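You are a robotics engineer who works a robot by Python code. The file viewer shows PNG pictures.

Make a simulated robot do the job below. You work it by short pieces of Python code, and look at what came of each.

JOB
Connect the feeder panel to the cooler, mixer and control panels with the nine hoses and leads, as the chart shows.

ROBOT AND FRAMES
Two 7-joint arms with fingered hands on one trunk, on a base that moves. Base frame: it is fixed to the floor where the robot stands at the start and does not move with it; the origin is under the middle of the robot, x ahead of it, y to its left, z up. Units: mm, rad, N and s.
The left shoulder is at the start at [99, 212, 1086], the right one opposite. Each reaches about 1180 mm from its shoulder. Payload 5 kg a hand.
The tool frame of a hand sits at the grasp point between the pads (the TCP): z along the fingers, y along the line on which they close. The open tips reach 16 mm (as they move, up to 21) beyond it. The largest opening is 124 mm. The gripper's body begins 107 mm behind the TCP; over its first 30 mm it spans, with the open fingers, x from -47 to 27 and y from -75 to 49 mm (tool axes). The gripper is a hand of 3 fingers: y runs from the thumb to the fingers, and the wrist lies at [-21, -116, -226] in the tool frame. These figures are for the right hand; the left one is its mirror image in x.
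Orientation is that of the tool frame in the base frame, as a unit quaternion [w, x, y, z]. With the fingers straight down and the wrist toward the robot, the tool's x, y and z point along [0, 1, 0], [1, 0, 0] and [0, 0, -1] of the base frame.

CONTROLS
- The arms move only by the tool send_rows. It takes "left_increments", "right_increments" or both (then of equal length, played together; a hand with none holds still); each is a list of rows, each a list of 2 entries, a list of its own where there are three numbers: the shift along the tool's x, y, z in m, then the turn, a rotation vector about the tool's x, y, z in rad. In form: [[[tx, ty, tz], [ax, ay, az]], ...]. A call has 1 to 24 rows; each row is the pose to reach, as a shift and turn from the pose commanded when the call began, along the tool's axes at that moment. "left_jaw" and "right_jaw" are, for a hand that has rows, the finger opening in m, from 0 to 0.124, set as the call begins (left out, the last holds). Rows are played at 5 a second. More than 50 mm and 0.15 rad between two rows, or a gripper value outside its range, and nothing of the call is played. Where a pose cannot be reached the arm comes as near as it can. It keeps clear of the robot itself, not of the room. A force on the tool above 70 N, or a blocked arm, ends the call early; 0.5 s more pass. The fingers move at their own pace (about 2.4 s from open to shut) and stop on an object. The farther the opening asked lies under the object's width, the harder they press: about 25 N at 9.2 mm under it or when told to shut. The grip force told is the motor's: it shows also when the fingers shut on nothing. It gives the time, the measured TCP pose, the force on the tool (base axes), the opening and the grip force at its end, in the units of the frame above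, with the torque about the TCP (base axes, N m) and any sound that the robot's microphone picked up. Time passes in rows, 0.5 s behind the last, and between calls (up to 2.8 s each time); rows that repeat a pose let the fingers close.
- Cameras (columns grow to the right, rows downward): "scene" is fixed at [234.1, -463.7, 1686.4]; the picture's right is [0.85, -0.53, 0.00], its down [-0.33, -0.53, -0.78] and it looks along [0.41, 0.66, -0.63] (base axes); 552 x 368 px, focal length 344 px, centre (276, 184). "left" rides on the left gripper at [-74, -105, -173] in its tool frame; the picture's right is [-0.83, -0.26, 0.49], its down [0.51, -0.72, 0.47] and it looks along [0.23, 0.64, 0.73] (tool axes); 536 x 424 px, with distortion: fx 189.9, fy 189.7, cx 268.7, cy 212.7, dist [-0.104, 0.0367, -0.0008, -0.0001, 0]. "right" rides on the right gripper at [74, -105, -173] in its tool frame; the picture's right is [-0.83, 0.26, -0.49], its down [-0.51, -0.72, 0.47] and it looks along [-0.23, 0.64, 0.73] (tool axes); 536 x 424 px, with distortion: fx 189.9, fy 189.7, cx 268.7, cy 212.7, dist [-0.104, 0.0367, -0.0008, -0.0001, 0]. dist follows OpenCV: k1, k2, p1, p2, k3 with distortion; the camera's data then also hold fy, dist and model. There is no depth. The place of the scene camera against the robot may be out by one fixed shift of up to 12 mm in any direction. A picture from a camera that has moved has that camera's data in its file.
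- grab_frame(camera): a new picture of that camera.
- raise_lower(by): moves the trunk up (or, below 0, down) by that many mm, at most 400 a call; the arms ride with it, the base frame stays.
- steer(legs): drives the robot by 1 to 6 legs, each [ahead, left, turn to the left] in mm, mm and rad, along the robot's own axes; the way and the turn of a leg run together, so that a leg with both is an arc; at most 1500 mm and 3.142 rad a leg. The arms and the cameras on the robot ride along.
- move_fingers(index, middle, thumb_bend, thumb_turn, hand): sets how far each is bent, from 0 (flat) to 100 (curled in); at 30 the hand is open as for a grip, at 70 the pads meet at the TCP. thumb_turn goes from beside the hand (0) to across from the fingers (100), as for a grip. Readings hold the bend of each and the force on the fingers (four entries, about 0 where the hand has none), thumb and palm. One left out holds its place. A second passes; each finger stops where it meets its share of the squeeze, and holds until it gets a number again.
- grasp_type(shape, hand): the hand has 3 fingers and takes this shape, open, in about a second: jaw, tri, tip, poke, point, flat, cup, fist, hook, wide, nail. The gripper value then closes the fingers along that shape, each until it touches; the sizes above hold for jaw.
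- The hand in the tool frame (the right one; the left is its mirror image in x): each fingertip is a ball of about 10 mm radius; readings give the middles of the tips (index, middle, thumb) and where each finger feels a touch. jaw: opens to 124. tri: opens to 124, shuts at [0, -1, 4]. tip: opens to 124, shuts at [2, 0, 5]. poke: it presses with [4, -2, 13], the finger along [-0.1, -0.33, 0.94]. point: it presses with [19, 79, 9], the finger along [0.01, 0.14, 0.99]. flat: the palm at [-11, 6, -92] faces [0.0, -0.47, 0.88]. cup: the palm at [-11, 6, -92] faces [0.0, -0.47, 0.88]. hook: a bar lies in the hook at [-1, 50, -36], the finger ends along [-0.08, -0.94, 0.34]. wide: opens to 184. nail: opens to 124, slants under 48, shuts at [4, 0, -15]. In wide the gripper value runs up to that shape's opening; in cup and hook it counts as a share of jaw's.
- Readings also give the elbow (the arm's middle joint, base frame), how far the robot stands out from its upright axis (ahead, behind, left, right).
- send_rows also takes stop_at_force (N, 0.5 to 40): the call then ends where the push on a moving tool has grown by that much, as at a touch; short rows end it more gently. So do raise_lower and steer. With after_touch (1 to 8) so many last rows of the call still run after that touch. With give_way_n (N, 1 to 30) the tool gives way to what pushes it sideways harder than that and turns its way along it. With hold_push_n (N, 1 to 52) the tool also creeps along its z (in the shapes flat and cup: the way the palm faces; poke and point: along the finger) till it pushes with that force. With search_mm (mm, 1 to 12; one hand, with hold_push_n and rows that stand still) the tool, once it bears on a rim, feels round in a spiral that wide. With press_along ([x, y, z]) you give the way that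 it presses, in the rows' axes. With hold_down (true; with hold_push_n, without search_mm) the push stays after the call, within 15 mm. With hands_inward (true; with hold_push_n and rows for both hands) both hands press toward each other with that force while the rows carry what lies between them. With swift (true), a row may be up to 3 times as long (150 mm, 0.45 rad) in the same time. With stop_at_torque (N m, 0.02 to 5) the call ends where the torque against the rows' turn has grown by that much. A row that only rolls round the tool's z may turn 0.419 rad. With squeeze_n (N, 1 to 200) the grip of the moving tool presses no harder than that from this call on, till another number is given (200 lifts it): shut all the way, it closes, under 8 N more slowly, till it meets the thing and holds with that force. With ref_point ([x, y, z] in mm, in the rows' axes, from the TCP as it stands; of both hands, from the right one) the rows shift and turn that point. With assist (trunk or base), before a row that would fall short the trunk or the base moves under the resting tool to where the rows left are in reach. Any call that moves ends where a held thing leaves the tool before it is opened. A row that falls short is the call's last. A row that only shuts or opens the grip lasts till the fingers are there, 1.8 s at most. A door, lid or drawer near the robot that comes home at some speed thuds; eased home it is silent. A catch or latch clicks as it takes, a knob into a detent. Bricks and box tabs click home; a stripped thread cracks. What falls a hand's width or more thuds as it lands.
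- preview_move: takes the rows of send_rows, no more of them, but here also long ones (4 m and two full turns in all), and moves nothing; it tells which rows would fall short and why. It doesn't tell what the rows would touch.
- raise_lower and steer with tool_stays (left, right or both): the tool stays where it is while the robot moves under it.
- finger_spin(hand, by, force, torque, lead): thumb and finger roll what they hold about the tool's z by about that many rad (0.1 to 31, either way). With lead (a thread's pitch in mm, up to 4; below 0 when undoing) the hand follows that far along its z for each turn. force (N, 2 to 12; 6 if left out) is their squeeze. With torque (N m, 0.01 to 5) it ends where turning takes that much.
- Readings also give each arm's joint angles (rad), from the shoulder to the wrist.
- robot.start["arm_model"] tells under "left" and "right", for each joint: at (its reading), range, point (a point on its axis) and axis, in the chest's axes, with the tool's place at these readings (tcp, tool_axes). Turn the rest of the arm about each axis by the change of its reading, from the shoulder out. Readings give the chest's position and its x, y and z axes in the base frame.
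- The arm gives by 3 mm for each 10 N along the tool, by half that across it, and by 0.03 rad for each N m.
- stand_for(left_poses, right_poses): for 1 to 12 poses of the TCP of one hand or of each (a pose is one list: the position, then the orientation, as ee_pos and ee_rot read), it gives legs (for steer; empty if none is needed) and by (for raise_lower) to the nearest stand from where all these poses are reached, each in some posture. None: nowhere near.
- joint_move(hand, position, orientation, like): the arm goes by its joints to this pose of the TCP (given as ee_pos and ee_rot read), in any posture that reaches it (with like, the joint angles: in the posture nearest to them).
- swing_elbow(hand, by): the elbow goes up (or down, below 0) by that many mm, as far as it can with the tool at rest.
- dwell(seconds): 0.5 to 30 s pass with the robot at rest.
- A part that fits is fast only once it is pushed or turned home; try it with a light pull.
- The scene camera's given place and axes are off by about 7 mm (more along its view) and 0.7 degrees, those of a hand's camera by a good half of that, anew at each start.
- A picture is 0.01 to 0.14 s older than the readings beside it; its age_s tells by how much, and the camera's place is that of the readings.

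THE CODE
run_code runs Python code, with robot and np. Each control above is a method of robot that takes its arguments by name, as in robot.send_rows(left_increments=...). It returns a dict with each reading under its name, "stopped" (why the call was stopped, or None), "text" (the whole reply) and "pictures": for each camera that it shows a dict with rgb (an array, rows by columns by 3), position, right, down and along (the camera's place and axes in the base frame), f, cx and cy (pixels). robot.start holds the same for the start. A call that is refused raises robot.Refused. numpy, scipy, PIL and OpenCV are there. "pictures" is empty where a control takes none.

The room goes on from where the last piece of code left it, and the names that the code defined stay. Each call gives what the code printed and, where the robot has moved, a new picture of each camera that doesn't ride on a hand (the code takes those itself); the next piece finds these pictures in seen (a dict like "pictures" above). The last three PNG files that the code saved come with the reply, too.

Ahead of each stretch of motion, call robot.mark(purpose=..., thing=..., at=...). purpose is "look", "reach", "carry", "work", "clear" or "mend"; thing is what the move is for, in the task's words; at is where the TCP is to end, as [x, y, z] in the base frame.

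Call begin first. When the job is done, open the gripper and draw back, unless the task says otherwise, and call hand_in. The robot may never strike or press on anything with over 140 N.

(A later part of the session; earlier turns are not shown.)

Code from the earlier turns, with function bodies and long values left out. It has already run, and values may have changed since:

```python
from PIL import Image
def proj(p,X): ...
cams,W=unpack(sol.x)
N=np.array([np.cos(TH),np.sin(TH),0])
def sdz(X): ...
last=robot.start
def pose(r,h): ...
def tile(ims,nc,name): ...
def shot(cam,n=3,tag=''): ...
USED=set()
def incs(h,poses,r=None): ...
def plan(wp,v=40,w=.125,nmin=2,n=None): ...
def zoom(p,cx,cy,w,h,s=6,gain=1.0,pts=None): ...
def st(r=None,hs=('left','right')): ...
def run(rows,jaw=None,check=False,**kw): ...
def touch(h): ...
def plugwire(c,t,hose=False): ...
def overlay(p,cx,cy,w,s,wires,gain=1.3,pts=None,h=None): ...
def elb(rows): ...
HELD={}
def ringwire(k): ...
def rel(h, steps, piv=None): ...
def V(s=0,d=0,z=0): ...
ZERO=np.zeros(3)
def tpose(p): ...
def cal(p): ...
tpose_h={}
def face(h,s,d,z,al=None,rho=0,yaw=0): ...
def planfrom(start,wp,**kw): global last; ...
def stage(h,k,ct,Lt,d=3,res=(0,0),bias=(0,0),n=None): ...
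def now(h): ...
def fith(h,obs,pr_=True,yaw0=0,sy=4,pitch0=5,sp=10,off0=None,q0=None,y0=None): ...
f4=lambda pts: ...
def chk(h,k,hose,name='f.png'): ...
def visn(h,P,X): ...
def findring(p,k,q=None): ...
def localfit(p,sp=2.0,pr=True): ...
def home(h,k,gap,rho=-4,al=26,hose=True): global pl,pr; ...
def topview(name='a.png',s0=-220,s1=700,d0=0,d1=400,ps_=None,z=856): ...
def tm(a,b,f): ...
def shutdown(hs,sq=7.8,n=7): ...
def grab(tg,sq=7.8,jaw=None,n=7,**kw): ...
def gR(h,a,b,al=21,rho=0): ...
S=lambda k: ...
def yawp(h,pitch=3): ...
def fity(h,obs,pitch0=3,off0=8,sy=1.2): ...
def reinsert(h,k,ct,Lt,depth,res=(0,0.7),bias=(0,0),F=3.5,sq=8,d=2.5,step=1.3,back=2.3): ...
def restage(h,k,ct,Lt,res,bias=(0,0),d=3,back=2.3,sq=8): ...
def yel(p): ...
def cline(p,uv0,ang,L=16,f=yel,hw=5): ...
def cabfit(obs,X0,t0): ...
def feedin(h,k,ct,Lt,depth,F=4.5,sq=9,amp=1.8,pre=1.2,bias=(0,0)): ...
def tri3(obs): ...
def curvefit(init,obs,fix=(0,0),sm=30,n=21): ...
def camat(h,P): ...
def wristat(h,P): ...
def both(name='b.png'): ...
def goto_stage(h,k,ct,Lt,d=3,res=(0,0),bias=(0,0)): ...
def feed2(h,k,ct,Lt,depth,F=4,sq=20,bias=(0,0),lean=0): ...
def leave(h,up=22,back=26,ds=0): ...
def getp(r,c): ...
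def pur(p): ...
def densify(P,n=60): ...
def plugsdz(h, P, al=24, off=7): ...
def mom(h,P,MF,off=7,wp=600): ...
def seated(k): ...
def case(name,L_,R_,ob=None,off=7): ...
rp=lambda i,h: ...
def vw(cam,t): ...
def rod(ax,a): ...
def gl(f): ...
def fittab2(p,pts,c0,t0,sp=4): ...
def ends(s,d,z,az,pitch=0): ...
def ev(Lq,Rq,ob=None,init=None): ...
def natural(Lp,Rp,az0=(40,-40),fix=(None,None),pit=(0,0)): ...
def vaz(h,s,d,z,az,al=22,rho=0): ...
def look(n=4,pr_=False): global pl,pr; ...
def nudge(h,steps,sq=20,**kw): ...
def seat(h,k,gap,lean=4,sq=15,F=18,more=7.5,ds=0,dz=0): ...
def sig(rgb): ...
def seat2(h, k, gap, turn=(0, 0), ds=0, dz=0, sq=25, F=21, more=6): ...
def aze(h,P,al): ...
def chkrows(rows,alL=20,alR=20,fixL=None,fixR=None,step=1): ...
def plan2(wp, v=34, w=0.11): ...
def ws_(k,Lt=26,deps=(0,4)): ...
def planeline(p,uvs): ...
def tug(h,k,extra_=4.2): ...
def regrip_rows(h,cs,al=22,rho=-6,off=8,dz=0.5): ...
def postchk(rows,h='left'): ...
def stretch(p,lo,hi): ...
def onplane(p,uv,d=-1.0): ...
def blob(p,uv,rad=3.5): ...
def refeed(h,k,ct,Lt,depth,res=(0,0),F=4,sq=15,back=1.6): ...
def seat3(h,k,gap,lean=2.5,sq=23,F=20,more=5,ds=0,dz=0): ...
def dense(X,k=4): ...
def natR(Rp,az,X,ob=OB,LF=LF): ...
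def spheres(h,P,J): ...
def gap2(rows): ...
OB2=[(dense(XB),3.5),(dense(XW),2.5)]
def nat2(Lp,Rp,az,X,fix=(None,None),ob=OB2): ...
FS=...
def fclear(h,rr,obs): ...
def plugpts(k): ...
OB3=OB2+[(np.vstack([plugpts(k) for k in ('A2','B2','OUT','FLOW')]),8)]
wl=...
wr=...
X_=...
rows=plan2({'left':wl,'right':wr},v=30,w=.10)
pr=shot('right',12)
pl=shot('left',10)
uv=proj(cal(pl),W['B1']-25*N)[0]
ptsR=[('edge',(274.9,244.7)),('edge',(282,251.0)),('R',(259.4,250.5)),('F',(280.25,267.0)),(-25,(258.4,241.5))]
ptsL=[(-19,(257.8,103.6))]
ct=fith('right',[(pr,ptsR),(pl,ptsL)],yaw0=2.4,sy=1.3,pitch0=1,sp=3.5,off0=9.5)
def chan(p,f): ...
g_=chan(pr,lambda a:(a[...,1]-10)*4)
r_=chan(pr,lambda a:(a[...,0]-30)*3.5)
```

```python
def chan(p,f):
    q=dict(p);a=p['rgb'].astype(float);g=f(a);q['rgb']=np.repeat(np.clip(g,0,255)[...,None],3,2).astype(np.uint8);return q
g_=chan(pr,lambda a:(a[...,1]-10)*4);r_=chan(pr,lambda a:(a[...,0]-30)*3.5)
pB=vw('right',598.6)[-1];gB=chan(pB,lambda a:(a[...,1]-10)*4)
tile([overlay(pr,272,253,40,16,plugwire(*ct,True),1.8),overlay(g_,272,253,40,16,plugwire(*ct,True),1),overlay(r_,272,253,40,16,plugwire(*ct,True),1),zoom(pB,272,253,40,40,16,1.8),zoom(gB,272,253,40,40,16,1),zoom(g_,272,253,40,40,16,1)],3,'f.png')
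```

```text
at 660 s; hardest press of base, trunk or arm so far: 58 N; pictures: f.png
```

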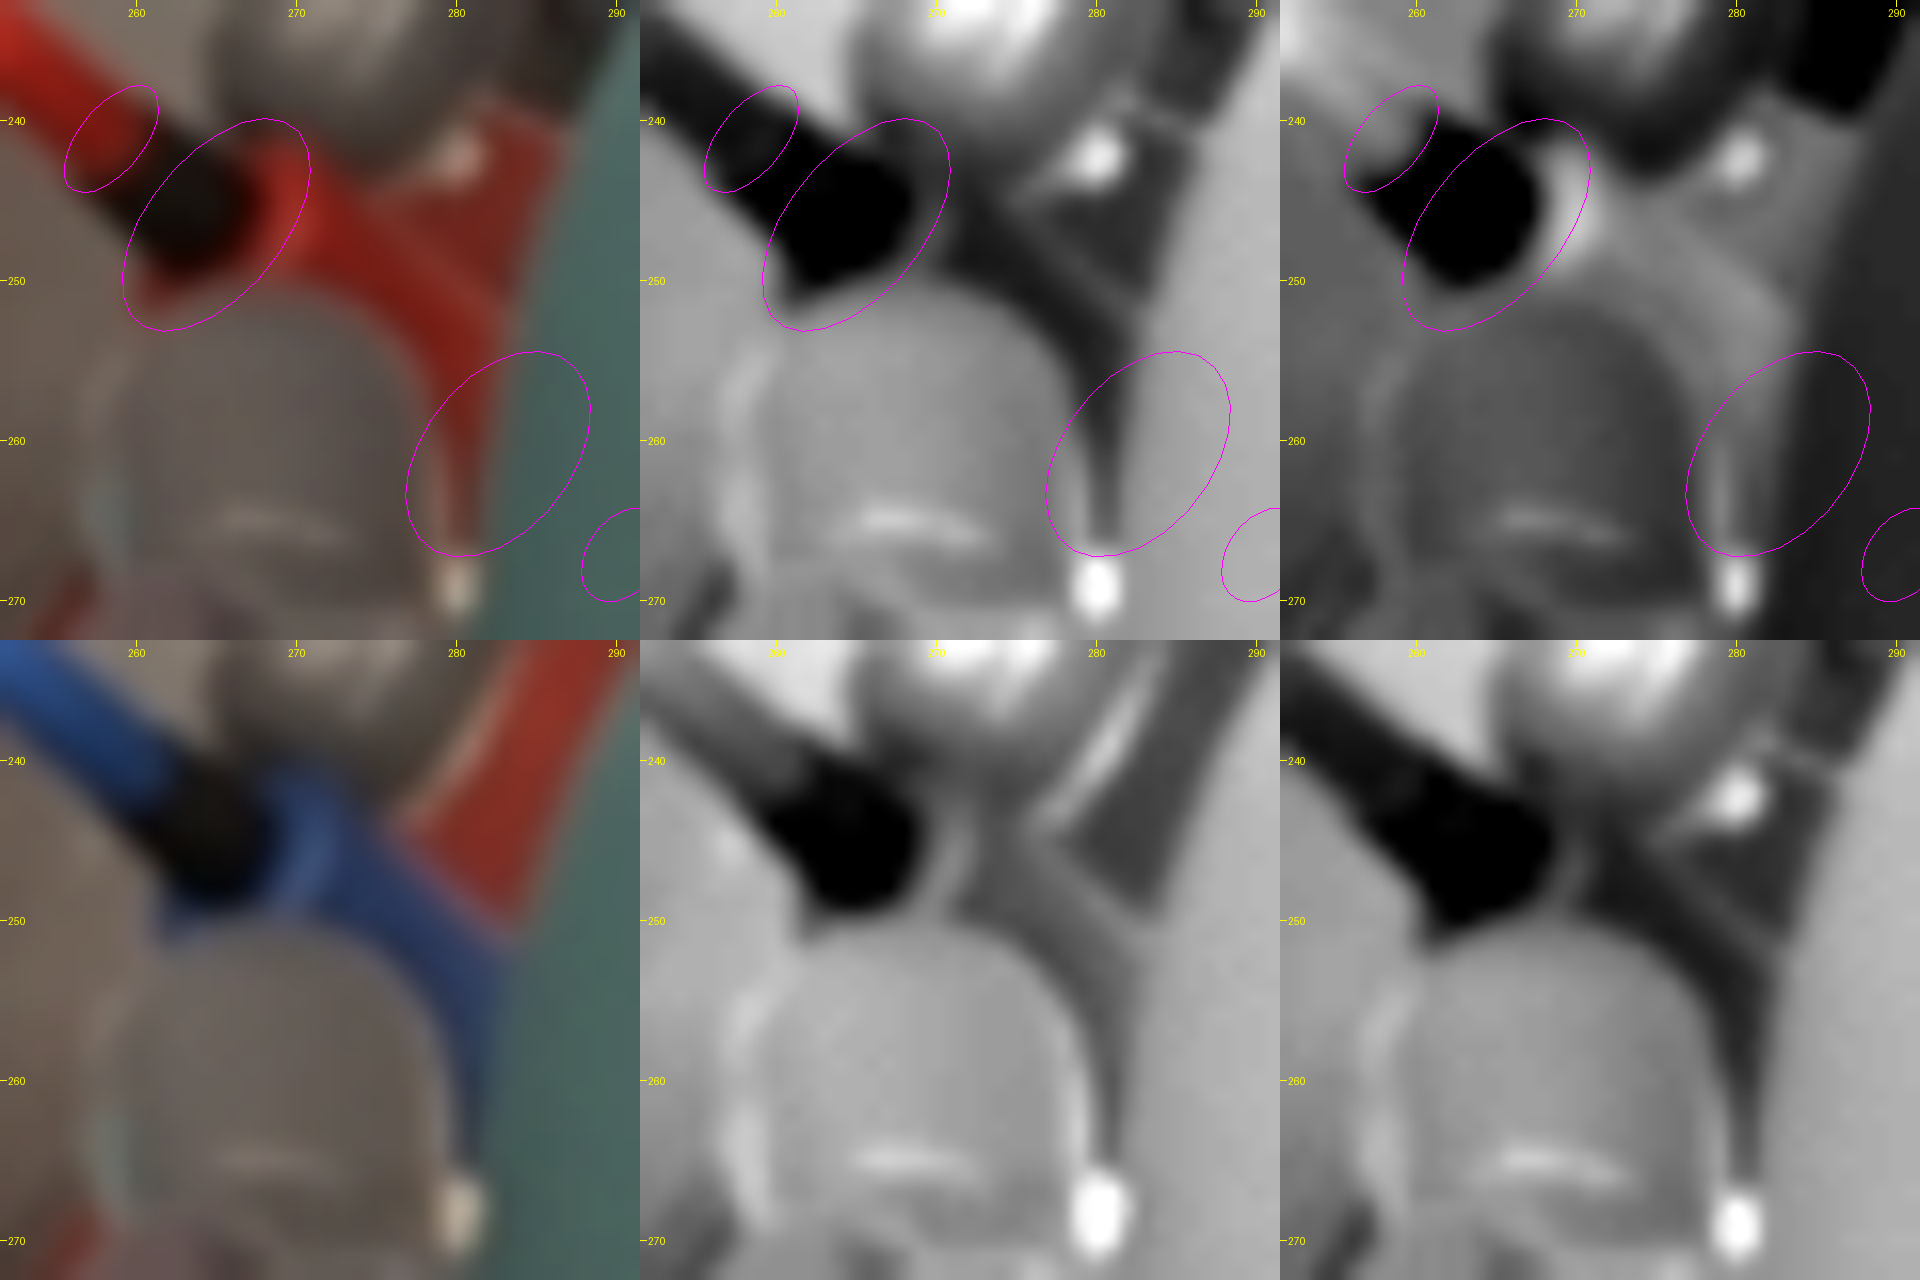

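```python
t_=np.array([-0.941,0.023,0.339]);HELD['right']=(np.array([-2.9,-1.45,-8.85]),t_/np.linalg.norm(t_));tpose_h['right']=tpose(pr);ct=now('right')
goto_stage('right','B1',ct,31,4,(0,0))
pr=shot('right',8);localfit(pr,pr=True);touch('left');touch('right');ct=now('right');print(sdz(ct[0]+31*ct[1]))
tile([overlay(pr,275,255,50,16,plugwire(*ct,True)+ringwire('B1'),1.8),overlay(pr,300,300,160,5,ringwire('B2')+ringwire('A1')+ringwire('A2'),1.6)],2,'f.png')
```

```text
right shift [-3.  -7.4  1.8] turn 1.5
t 660.6 stopped: None
right pinch [434.5  45.4 926.5] F(s,d,z) [-0.6 -0.1  0.7] gap 8.0 grip 5.8 tips [6.5, 12.7, -13.8] [3.0, -17.2, -15.2] ff [5.9, 0.0, 0.1, 0.0, 5.7, 0.1] elbow [ 137.  421. 1194.] q [1.965, -0.195, -1.588, 0.62, 1.421, -1.178, -0.899]
left 1 sockets; pinch pic [ 732.3  161.5 1000.5] read [ 732.8  163.5 1000.6]
right 6 sockets; pinch pic [434.9  43.6 925.4] read [434.5  45.4 926.5]
tip [434.2   3.5 922.7] socket [434.5   0.  922.4] [0.1 0. ]
right dv [ 2.69 -0.74 -0.46 -1.16 -0.51  0.67] cost 2.3 {'A1': (1.0, [0.1, -0.0]), 'OUT': (np.float64(0.6), [-0.0, 0.2]), 'A2': (np.float64(0.7), [0.0, -0.2]), 'B2': (np.float64(0.5), [0.0, -0.5]), 'B3': (np.float64(0.8), [0.0, 0.0]), 'B4': (np.float64(0.4), [-0.2, 0.4])}
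['left_touch: [[-5.7, 4.8, -12.9], -, [-3.9, -9.6, -13.0]]']
['right_touch: [[5.1, 5.6, -13.5], -, [4.3, -7.8, -13.3]]']
[434.19   3.48 922.71]
at 661 s; hardest press of base, trunk or arm so far: 58 N; pictures: scene, f.png
```

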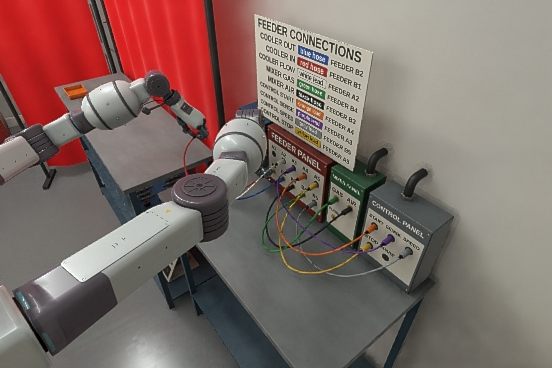

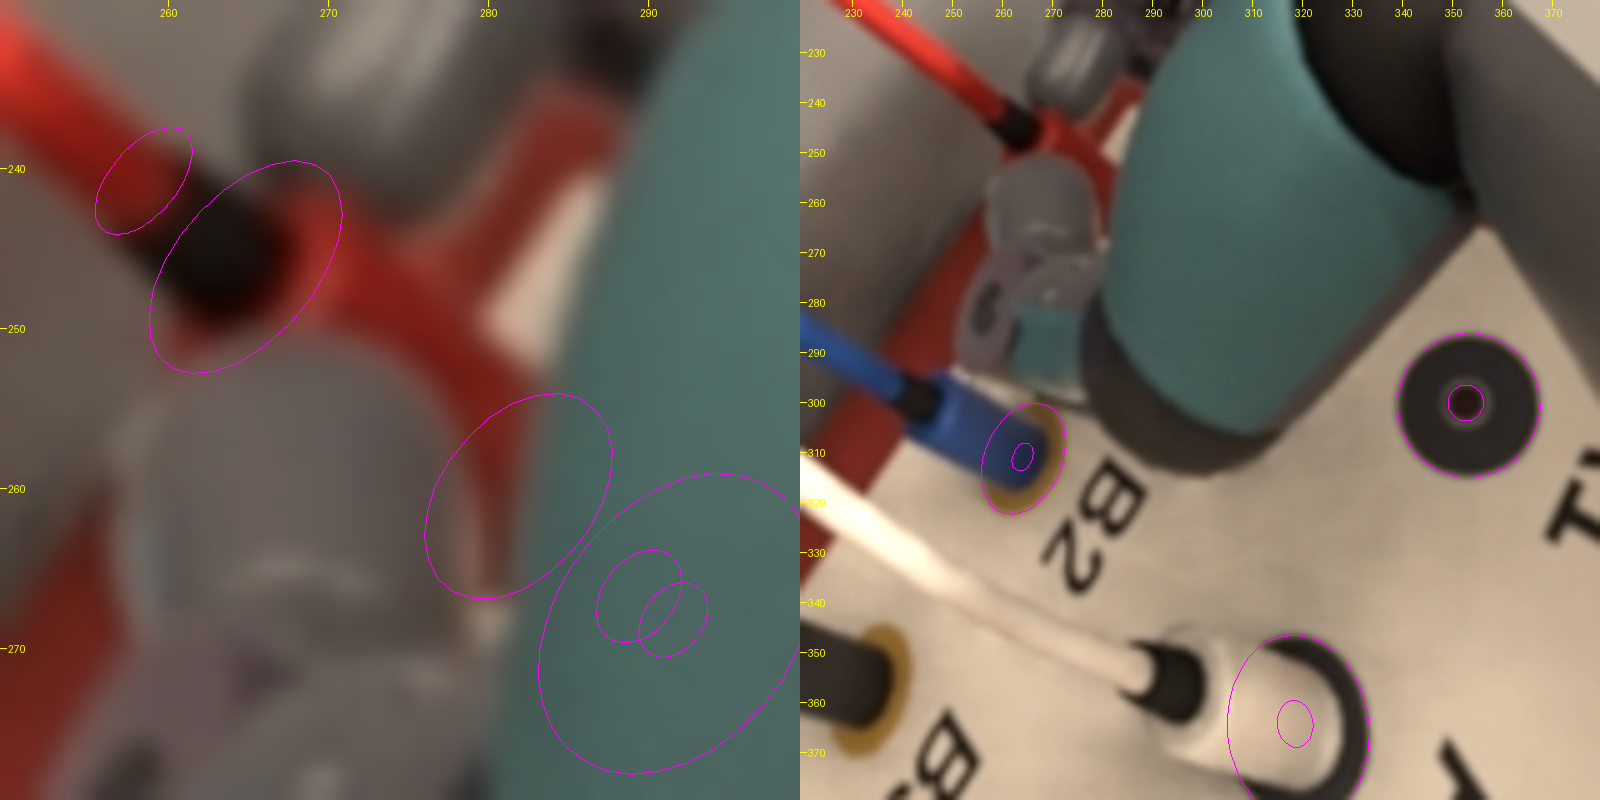

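```python
r=feed2('right','B1',ct,31,11,F=4,sq=16)
pr=shot('right',6);localfit(pr,pr=False);touch('left');ct=now('right')
tile([overlay(pr,275,255,50,16,plugwire(*ct,True)+ringwire('B1'),1.8),zoom(pr,300,300,160,160,5,1.6)],2,'f.png')
```

```text
tip [434.2   3.5 922.7] shift [ 0.3  0.  -0.3]
housing [ 458.   25. 1108.]
>> stopped in row 10 (right hand): the force on the tool changed by as much as was asked; the commanded pose now lies on the row's line, as far along as the tool got
t 663.1 stopped: stopped in row 10 (right hand): the force on the tool changed by as much as was asked; the commanded pose now lies on the row's line, as far along as the tool got
right pinch [436.8  36.7 926.2] F(s,d,z) [-0.2  1.2 -0.4] gap 8.3 grip 14.4 tips [6.5, 12.7, -13.8] [3.8, -15.9, -16.3] ff [12.3, 0.1, 0.0, 0.0, 12.1, 0.0] elbow [ 153.  427. 1192.] q [1.96, -0.236, -1.574, 0.532, 1.428, -1.175, -0.953]
['right_touch: [[3.5, 6.1, -9.6], -, [2.9, -9.6, -10.7]]']
[[441.3, 33.2, 918.6], [428.1, 33.3, 927.2]]
left 1 sockets; pinch pic [ 732.3  161.5 1000.6] read [ 732.7  163.6 1000.6]
right 6 sockets; pinch pic [436.9  35.4 924.7] read [436.8  36.7 926.2]
tip if unslipped [435.4  -5.3 922. ]
['left_touch: [[-6.9, 5.5, -12.6], -, [-4.2, -9.4, -12.9]]']
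at 663 s; hardest press of base, trunk or arm so far: 58 N; pictures: scene, f.png
```

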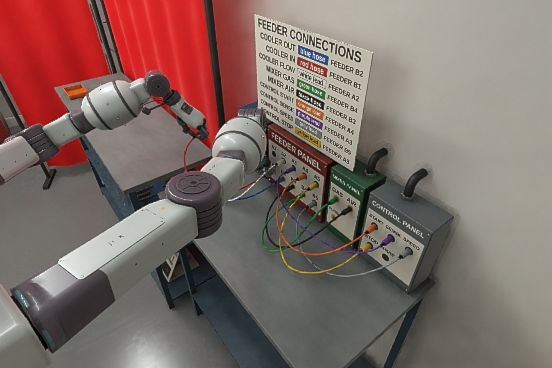

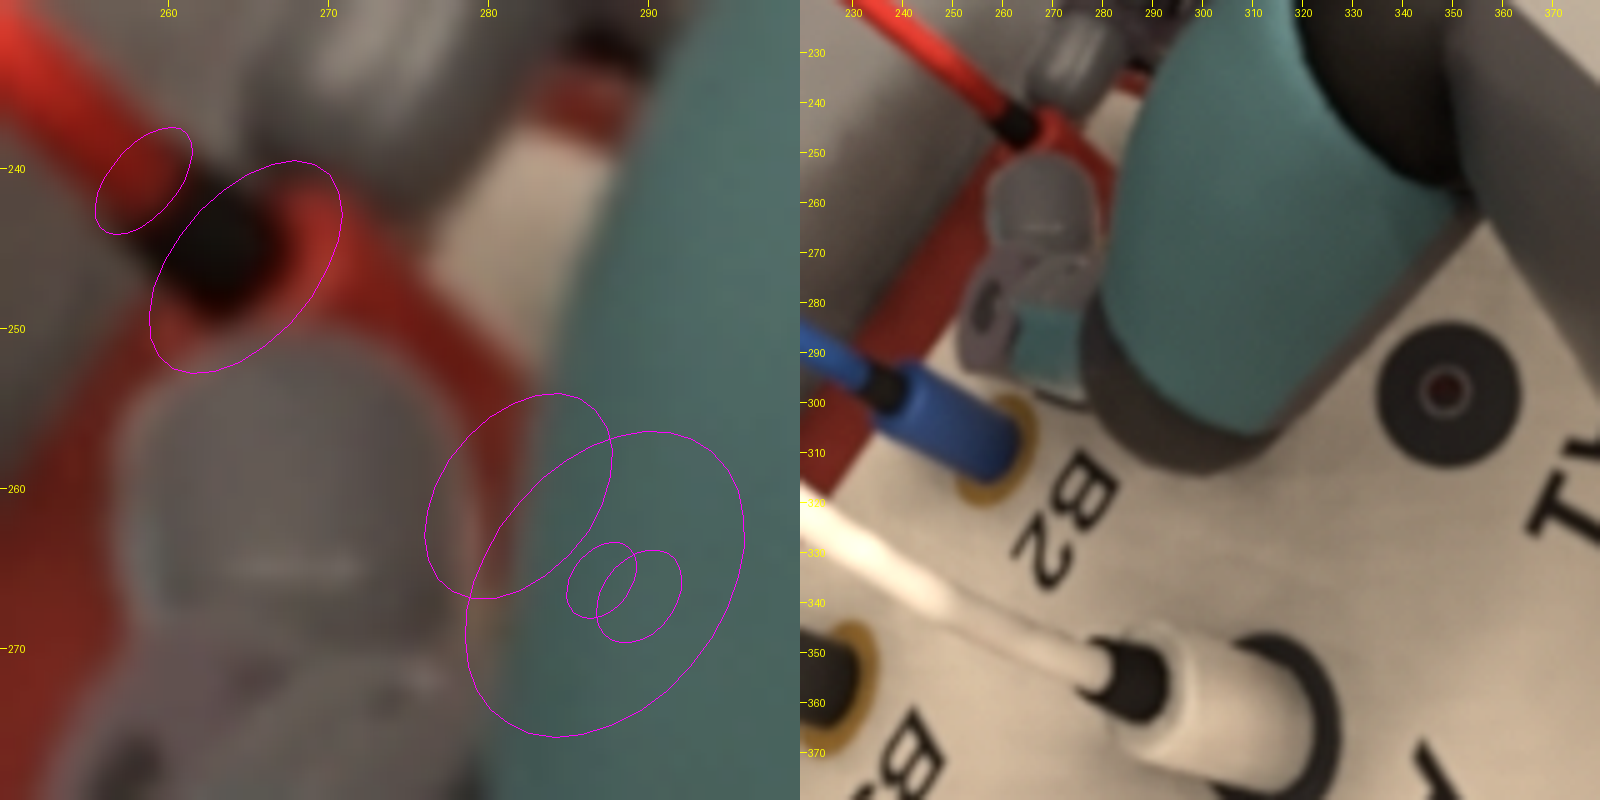

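```python
tpose_h['right']=tpose(pr)
print(robot.preview_move(right_increments=incs('right',rel('right',[(V(0,-d_,0),ZERO) for d_ in (6,12,17)])))['text'][:200])
ok=seat2('right','B1',10.5,turn=(0,0),ds=-0.5,dz=-0.2,sq=22,F=20,more=5)
print(ok)
pr=shot('right',6);localfit(pr,pr=False);c,t=now('right');print(sdz(c+31*t));touch('left')
tile([overlay(pr,275,255,50,16,plugwire(c,t,True)+ringwire('B1'),1.8),zoom(pr,300,300,160,160,5,1.6)],2,'f.png')
```

```text
every row is in reach
right fingertips at the last pose, as now bent (base frame): [[747.0, 444.0, 918.0], [744.0, 458.0, 978.0], [750.0, 420.0, 933.0]]
>> heard: snap
t 665.6 stopped: None
right pinch [436.7  24.6 925.8] F(s,d,z) [-2.8 16.8 -0.1] gap 7.5 grip 22.3 tips [7.8, 13.8, -14.0] [4.7, -16.8, -15.7] ff [19.1, 0.0, 0.0, 0.1, 21.9, 0.0] elbow [ 196.  446. 1196.] q [1.957, -0.332, -1.545, 0.316, 1.447, -1.168, -1.084]
['right_touch: [[6.4, 6.0, -10.5], -, [3.5, -9.0, -10.5]]']
[-0.16  0.01  0.06] [[441.3, 23.1, 918.6], [428.6, 20.7, 926.6]]
True
[435.7  -18.35 923.56]
['left_touch: [[-5.5, 5.7, -12.5], -, [-3.7, -9.6, -12.7]]']
at 666 s; hardest press of base, trunk or arm so far: 58 N; pictures: scene, f.png
```

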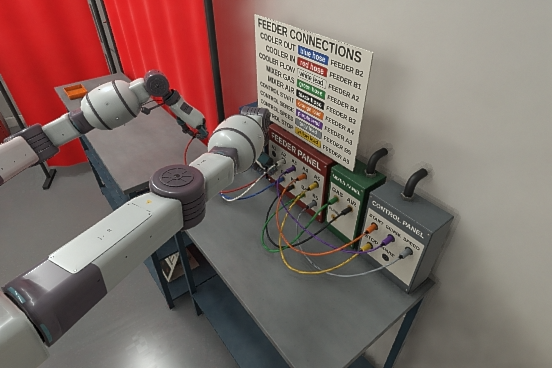

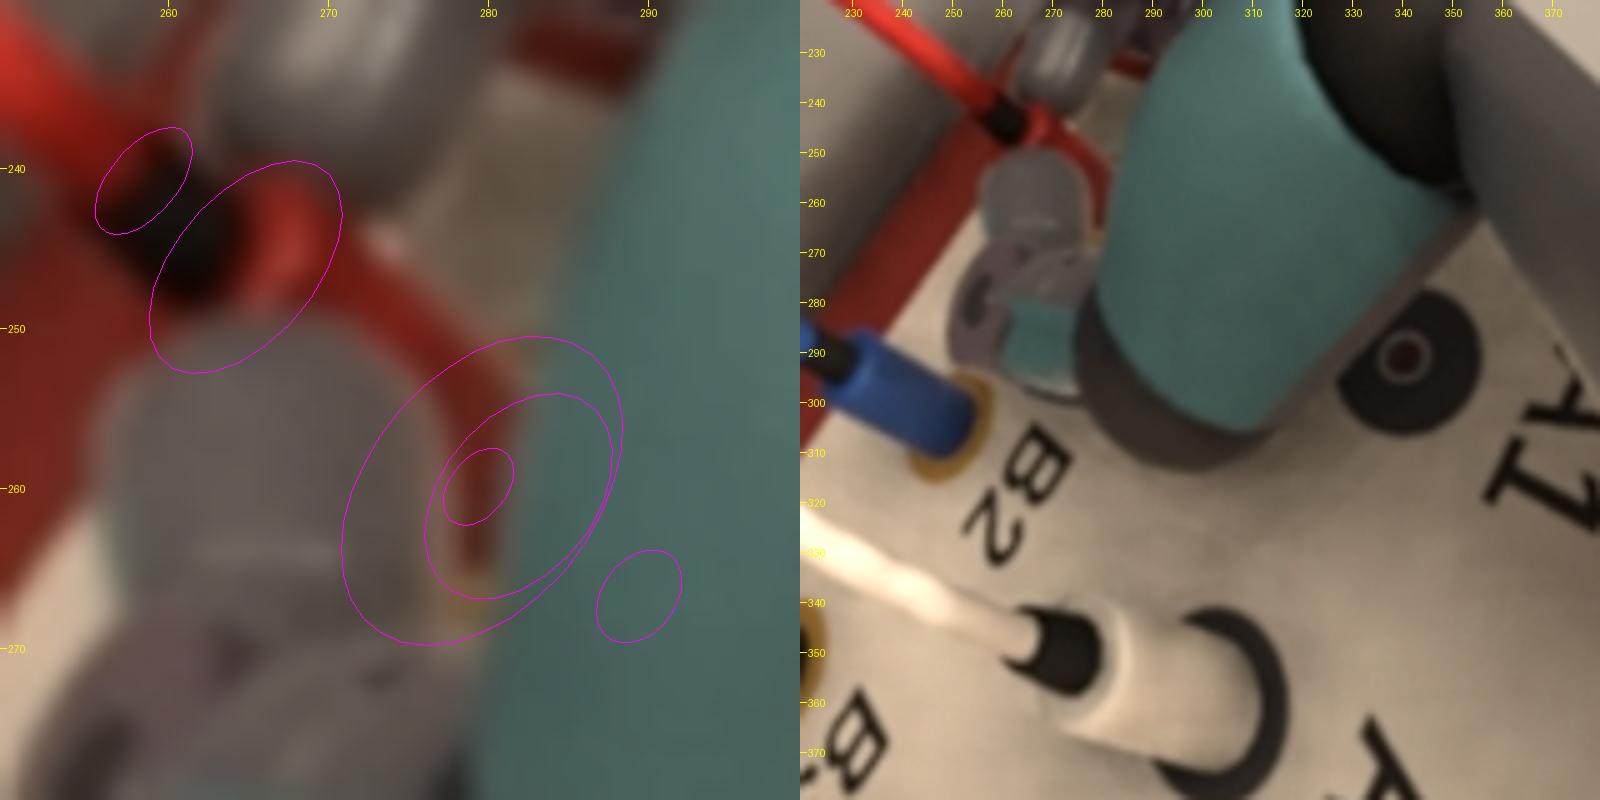

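```python
r=tug('right','B1');touch('right');touch('left');USED.add('B1')
lv=rel('right',[(V(0,-.6,0),ZERO),(V(0.5,0.5,1.5),ZERO),(V(5,8,11),ZERO),(V(13,24,30),ZERO)])
wr=[vaz('right',448,85,1020,-3,20,-26),vaz('right',385,160,1082,-20,20,-14),vaz('right',245,235,1095,-42,20,-2)]
rr=lv+planfrom({'right':lv[-1]},{'right':wr},v=36)['right']
wl=[vaz('left',672,160,1045,23,21,-15),vaz('left',592,128,1050,4,20,-19),vaz('left',552,80,1022,-2,20,-19),face('left',544.3,53,1005,20,-19)]
l_=plan({'left':wl},v=27,w=.09)['left'];print(len(rr),len(l_))
k0=7;n=max(len(rr),k0+len(l_))
rows={'left':[pose(last,'left')]*(n-len(l_))+l_,'right':rr+[rr[-1]]*(n-len(rr))}
elb(rows);postchk(rows);gap2(rows);fclear('right',rows['right'],OB3);fclear('left',rows['left']+[face('left',544.3,24,1004,20,-19)],OB3)
print(robot.preview_move(left_increments=incs('left',rows['left'][:24]),right_increments=incs('right',rows['right'][:24]))['text'][:500])
```

```text
t 666.7 stopped: None
right pinch [435.5  27.1 926.7] F(s,d,z) [ 1.2 -9.1  3.3] gap 6.5 grip 21.8 tips [7.8, 13.8, -14.0] [1.8, -16.2, -15.8] ff [18.6, 0.1, 0.1, 0.1, 18.9, 0.1] elbow [ 168.  432. 1191.] q [1.957, -0.267, -1.553, 0.452, 1.428, -1.173, -1.0]
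['right_touch: [[4.8, 5.8, -11.1], -, [1.3, -7.3, -10.4]]']
['left_touch: [[-5.4, 5.0, -11.4], -, [-4.6, -9.3, -13.2]]']
16 12
left 19 rows; elbow min z [ 836.  671. 1097.] end [ 700.  508. 1105.] margin 0.43
right 19 rows; elbow min z [ 172.  433. 1193.] end [-227.  461. 1265.] margin 0.12
min distance to post axis (joints 5-7, camera, housing) [329. 154. 162. 182. 124.]
gap between arms [171, 170, 163, 151, 147, 143, 145, 148, 150, 151, 155, 164, 178, 194, 205, 212, 210, 211, 213]
right finger clearance [13, 13, 16, 26, 28, 28, 42, 54, 69, 78, 91, 105, 124, 147, 164, 173, 173, 173, 173]
left finger clearance [74, 74, 74, 74, 74, 74, 74, 70, 65, 59, 52, 50, 51, 46, 45, 35, 30, 24, 21, 14]
every row is in reach
left fingertips at the last pose, as now bent (base frame): [[703.0, 521.0, 999.0], [702.0, 517.0, 1061.0], [703.0, 549.0, 1011.0]]
right fingertips at the last pose, as now bent (base frame): [[557.0, 233.0, 1090.0], [550.0, 221.0, 1152.0], [545.0, 207.0, 1095.0]]
at 667 s; hardest press of base, trunk or arm so far: 58 N; pictures: scene
```

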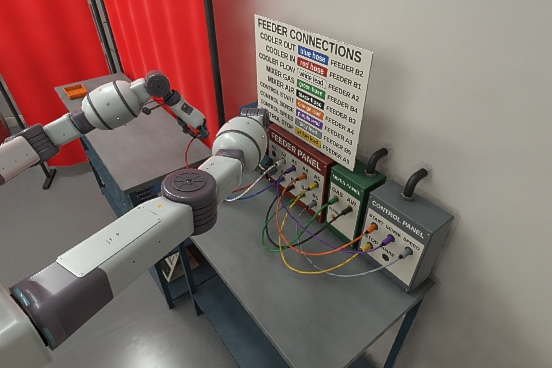

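```python
rows['right'][0]=rel('right',[(V(0,-2,-.5),ZERO)])[0];rows['right'][1]=rel('right',[(V(0.5,-1,1),ZERO)])[0]
robot.mark(purpose='carry',thing='red hose plug to COOLER IN (right hand lets go at B1)',at=list(rows['left'][-1][0].round(1)))
r=run(rows,jaw={'left':0,'right':21},squeeze_n=16);st();touch('left');look(3)
pl=shot('left',12);localfit(pl,pr=True);pr=shot('right',12);localfit(pr,pr=True)
uv=proj(cal(pr),W['IN']-25*N)[0];print(uv)
tile([overlay(pl,257,250,44,20,ringwire('IN'),1.3),overlay(pr,*uv,44,20,ringwire('IN'),1.5)],2,'f.png')
Image.fromarray(np.hstack([pl['rgb'],pr['rgb']]).astype(np.uint8)).resize((1930,763),Image.LANCZOS).save('b.png')
```

```text
t 671.0 stopped: None
left pinch [ 541.9   53.3 1004.8] F(s,d,z) [ 0.7  0.1 -0.8] gap 7.8 grip 6.6 tips [-6.1, 12.8, -14.3] [-2.4, -15.9, -15.8] ff [7.6, 0.1, 0.0, 0.0, 7.8, 0.0] elbow [ 698.  507. 1104.] q [1.651, 0.653, -0.801, 1.223, 1.281, -1.527, -1.353]
right pinch [ 244.8  236.5 1092.9] F(s,d,z) [-0.2  0.4  0.4] gap 21.5 grip 0.1 tips [5.5, 21.1, -13.9] [2.9, -22.5, -16.2] ff [0.0, 0.0, 0.0, 0.0, 0.0, 0.1] elbow [-228.  463. 1268.] q [2.115, 0.588, -1.497, 1.96, 1.073, -1.274, 0.48]
['left_touch: [[-3.0, 5.6, -10.1], -, [-2.0, -8.6, -11.7]]']
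left 4 sockets; pinch pic [ 542.1   53.8 1005.2] read [ 541.9   53.3 1004.8]
right 3 sockets; pinch pic [ 244.5  235.8 1092.4] read [ 244.8  236.5 1092.9]
left dv [ 0.3   0.38  0.11 -0.09  0.19 -0.09] cost 0.3 {'OUT': (np.float64(0.5), [-0.1, -0.2]), 'HEAT': (np.float64(0.4), [0.2, 0.2]), 'A3': (np.float64(0.6), [0.0, 0.0]), 'B5': (np.float64(0.6), [-0.0, -0.1])}
right dv [ 1.26  0.29  0.96 -0.27  0.72 -0.27] cost 0.5 {'HEAT': (1.0, [-0.0, 0.0]), 'A1': (1.0, [0.1, 0.0]), 'AIR': (np.float64(0.8), [0.0, -0.0])}
[273.35 119.24]
at 671 s; hardest press of base, trunk or arm so far: 58 N; pictures: scene, f.png, b.png
```

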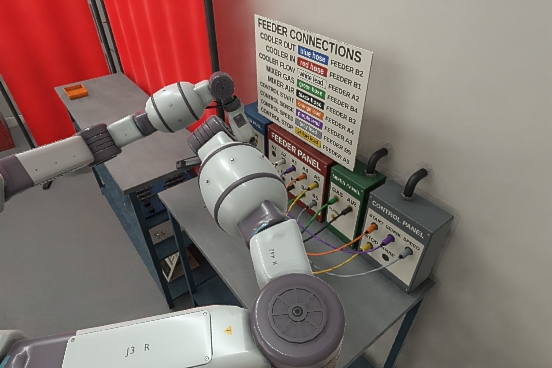

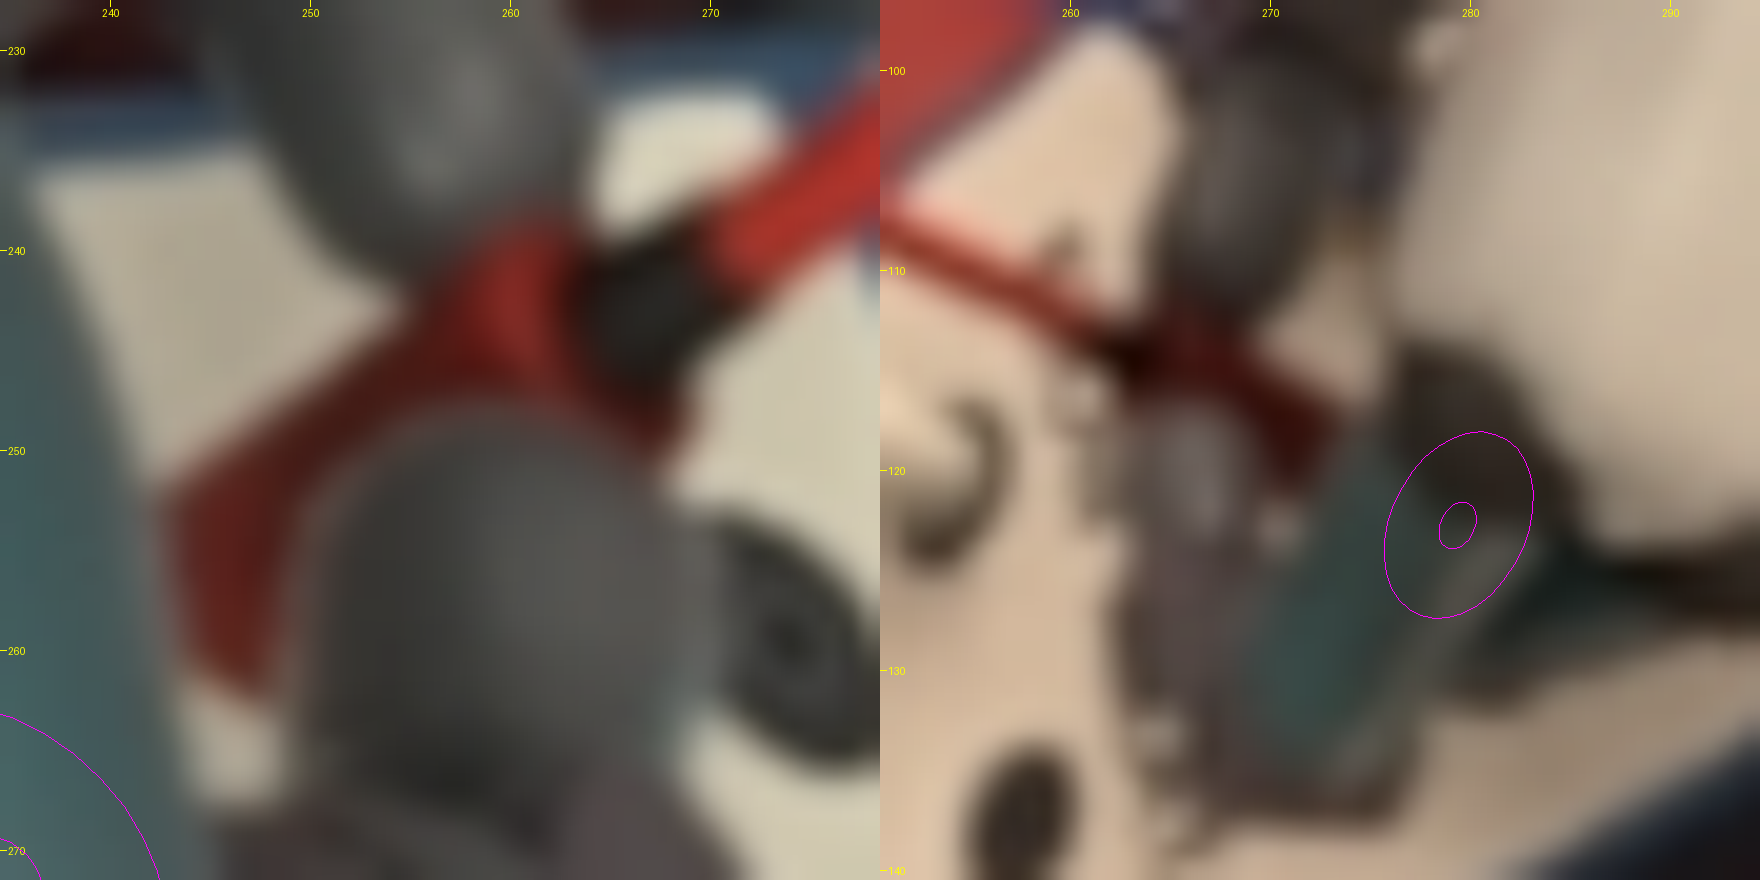

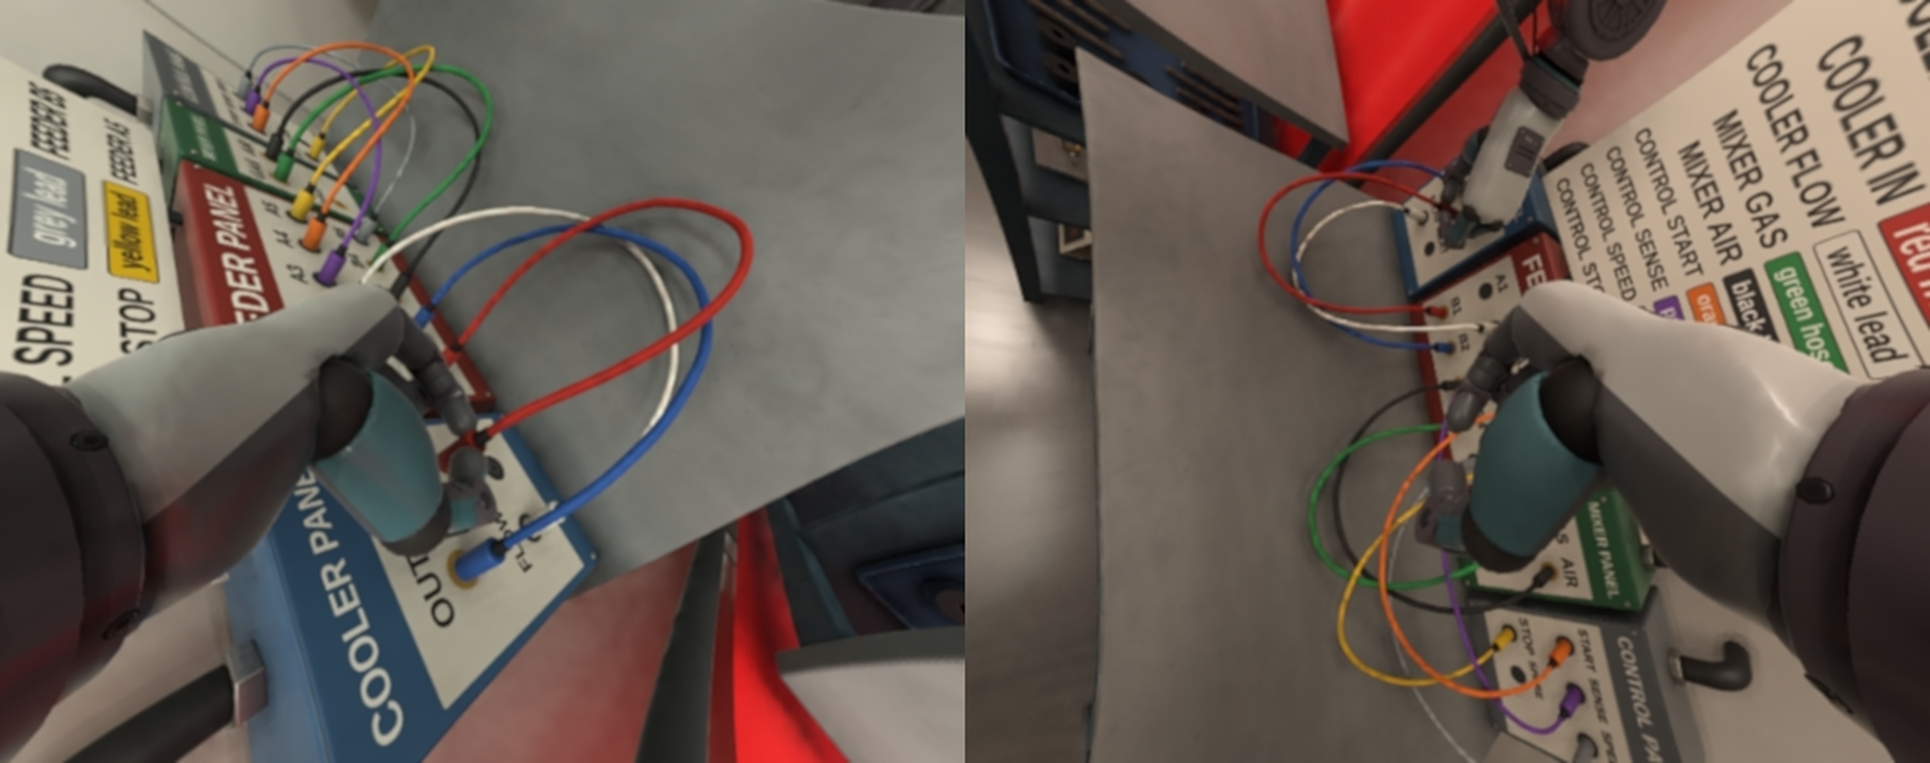

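```python
ptsL=[('edge',(253.75,243.25)),('edge',(243.25,251.4)),('F',(244.75,261.25)),('F',(247.25,262.5)),('R',(269.75,248)),('R',(268.1,250.9)),(-25,(271.5,239.7))]
ptsRc=[('edge',(269.5,114)),('edge',(273.25,116.25)),('edge',(271,121.75)),(-19,(263,114.25))]
print(yawp('left',3))
for y0,sy in ((3,1),(5,1),(7,1)):
    c,t=fith('left',[(pl,ptsL)],yaw0=y0,sy=sy,pitch0=2,sp=6,off0=9);print('  tip31',sdz(c+31*t))
ct=fith('left',[(pl,ptsL),(pr,ptsRc)],yaw0=5,sy=2.5,pitch0=2,sp=6,off0=9);print('  tip31',sdz(ct[0]+31*ct[1]))
tile([overlay(pl,257,250,44,20,plugwire(*ct,True),1.3),overlay(pr,269,117,22,40,plugwire(*ct,True),1.6)],2,'f.png')
```

```text
6.164387991256426
left pitch,yaw,off,dy,dz [ 6.94  2.44  8.92 -0.48 -1.09] bias [-0.   0.1] cost 5.6 
  tip(27) [ 541.2    17.64 1004.6 ] +- [0.58 0.79 1.03] dir(s,z) deg [-4.69  5.85] tool c,t [ 3.38 -1.71 -8.42] [0.97 0.04 0.23]
  tip31 [ 540.88   13.68 1005.01]
left pitch,yaw,off,dy,dz [ 5.95  3.64  8.85 -0.61 -0.92] bias [-0.02  0.14] cost 7.5 
  tip(27) [ 540.81   17.76 1004.03] +- [0.58 0.8  1.02] dir(s,z) deg [-5.5   4.52] tool c,t [ 3.27 -1.72 -8.51] [0.97 0.06 0.24]
  tip31 [ 540.43   13.79 1004.34]
left pitch,yaw,off,dy,dz [ 5.05  4.8   8.77 -0.74 -0.75] bias [-0.03  0.18] cost 11.0 
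  tip(27) [ 540.43   17.91 1003.5 ] +- [0.58 0.82 1.01] dir(s,z) deg [-6.31  3.28] tool c,t [ 3.15 -1.73 -8.61] [0.96 0.08 0.26]
  tip31 [ 539.99   13.94 1003.73]
left pitch,yaw,off,dy,dz [ 7.13  2.2   9.31 -0.23 -1.39] bias [0.08 0.06 0.3  0.31] cost 8.4 
  tip(27) [ 541.13   17.22 1004.43] +- [0.61 0.7  0.96] dir(s,z) deg [-4.52  6.1 ] tool c,t [ 3.71 -1.47 -8.05] [0.97 0.04 0.22]
  tip31 [ 540.81   13.26 1004.86]
at 671 s; hardest press of base, trunk or arm so far: 58 N; pictures: f.png
```

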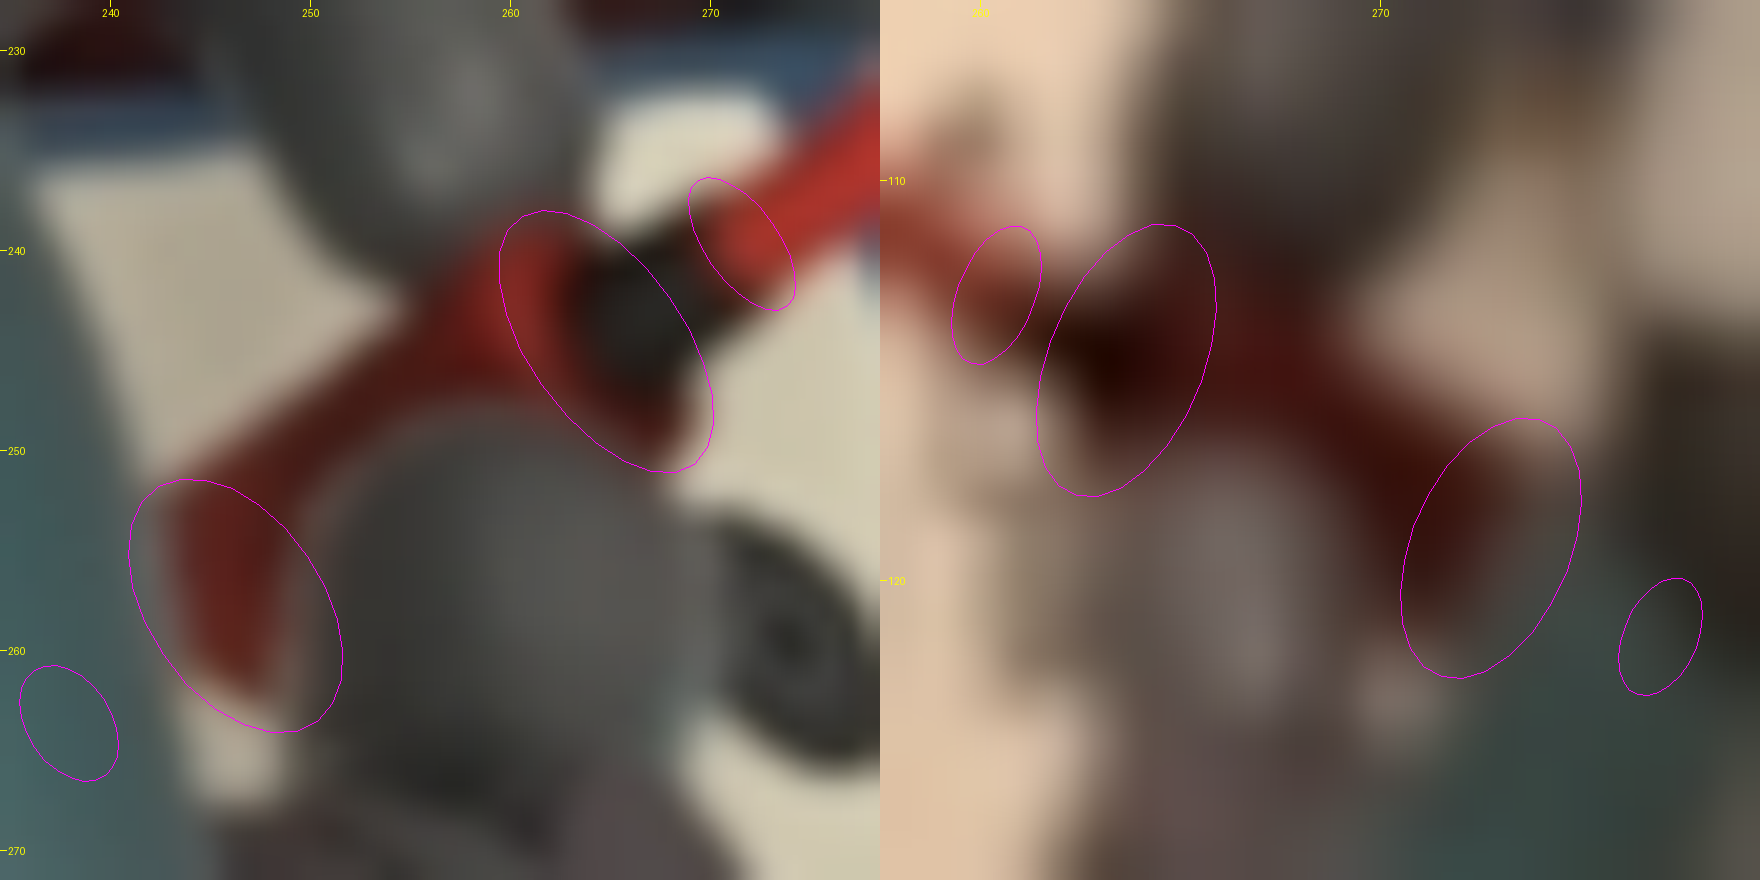

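```python
ct=fith('left',[(pl,ptsL)],yaw0=7,sy=1,pitch0=2,sp=6,off0=9)
s_,pv=stage('left','IN',ct,31,4,(-1.5,0.8));rw={'left':rel('left',s_,pv)};postchk(rw);fclear('left',rw['left'],OB3)
pl0=pl
goto_stage('left','IN',ct,31,4,(-1.5,0.8));touch('left')
pl=shot('left',12);localfit(pl,pr=True);pr=shot('right',10);localfit(pr,pr=False);ct=now('left');print(sdz(ct[0]+31*ct[1]))
tile([overlay(pl,257,250,44,20,plugwire(*ct,True)+ringwire('IN'),1.3),overlay(pr,272,118,22,40,plugwire(*ct,True)+ringwire('IN'),1.6)],2,'f.png')
```

```text
left pitch,yaw,off,dy,dz [ 5.05  4.8   8.77 -0.74 -0.75] bias [-0.03  0.18] cost 11.0 
  tip(27) [ 540.43   17.91 1003.5 ] +- [0.58 0.82 1.01] dir(s,z) deg [-6.31  3.28] tool c,t [ 3.15 -1.73 -8.61] [0.96 0.08 0.26]
left shift [ 4.3 -9.9 -1.4] turn 5.4
min distance to post axis (joints 5-7, camera, housing) [318. 153. 166. 181. 175.]
left finger clearance [22, 22, 22]
left shift [ 4.3 -9.9 -1.4] turn 5.4
t 671.8 stopped: None
left pinch [ 544.4   43.9 1006.4] F(s,d,z) [0.4 0.2 0.2] gap 7.8 grip 6.8 tips [-6.1, 12.8, -14.3] [-3.5, -17.4, -16.1] ff [7.1, 0.0, 0.1, 0.0, 7.3, 0.0] elbow [ 687.  495. 1113.] q [1.682, 0.618, -0.813, 1.152, 1.255, -1.545, -1.292]
left 2 sockets; pinch pic [ 544.1   43.6 1006.1] read [ 544.4   43.9 1006.4]
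right 3 sockets; pinch pic [ 244.5  235.7 1092.5] read [ 244.8  236.5 1092.9]
tip [ 544.7    3.2 1002.8] socket [ 544.3   -0.  1002.3] [-1.5  1. ]
['left_touch: [[-3.0, 6.3, -9.7], -, [-3.1, -9.2, -12.5]]']
left dv [ 0.07 -0.06  0.08  0.3  -0.11 -0.14] cost 1.1 {'FLOW': (np.float64(0.4), [-0.5, -0.3]), 'HEAT': (np.float64(0.6), [0.3, 0.2]), 'A3': (np.float64(0.9), [-0.0, -0.0])}
[ 544.25    2.75 1002.54]
at 672 s; hardest press of base, trunk or arm so far: 58 N; pictures: scene, f.png
```

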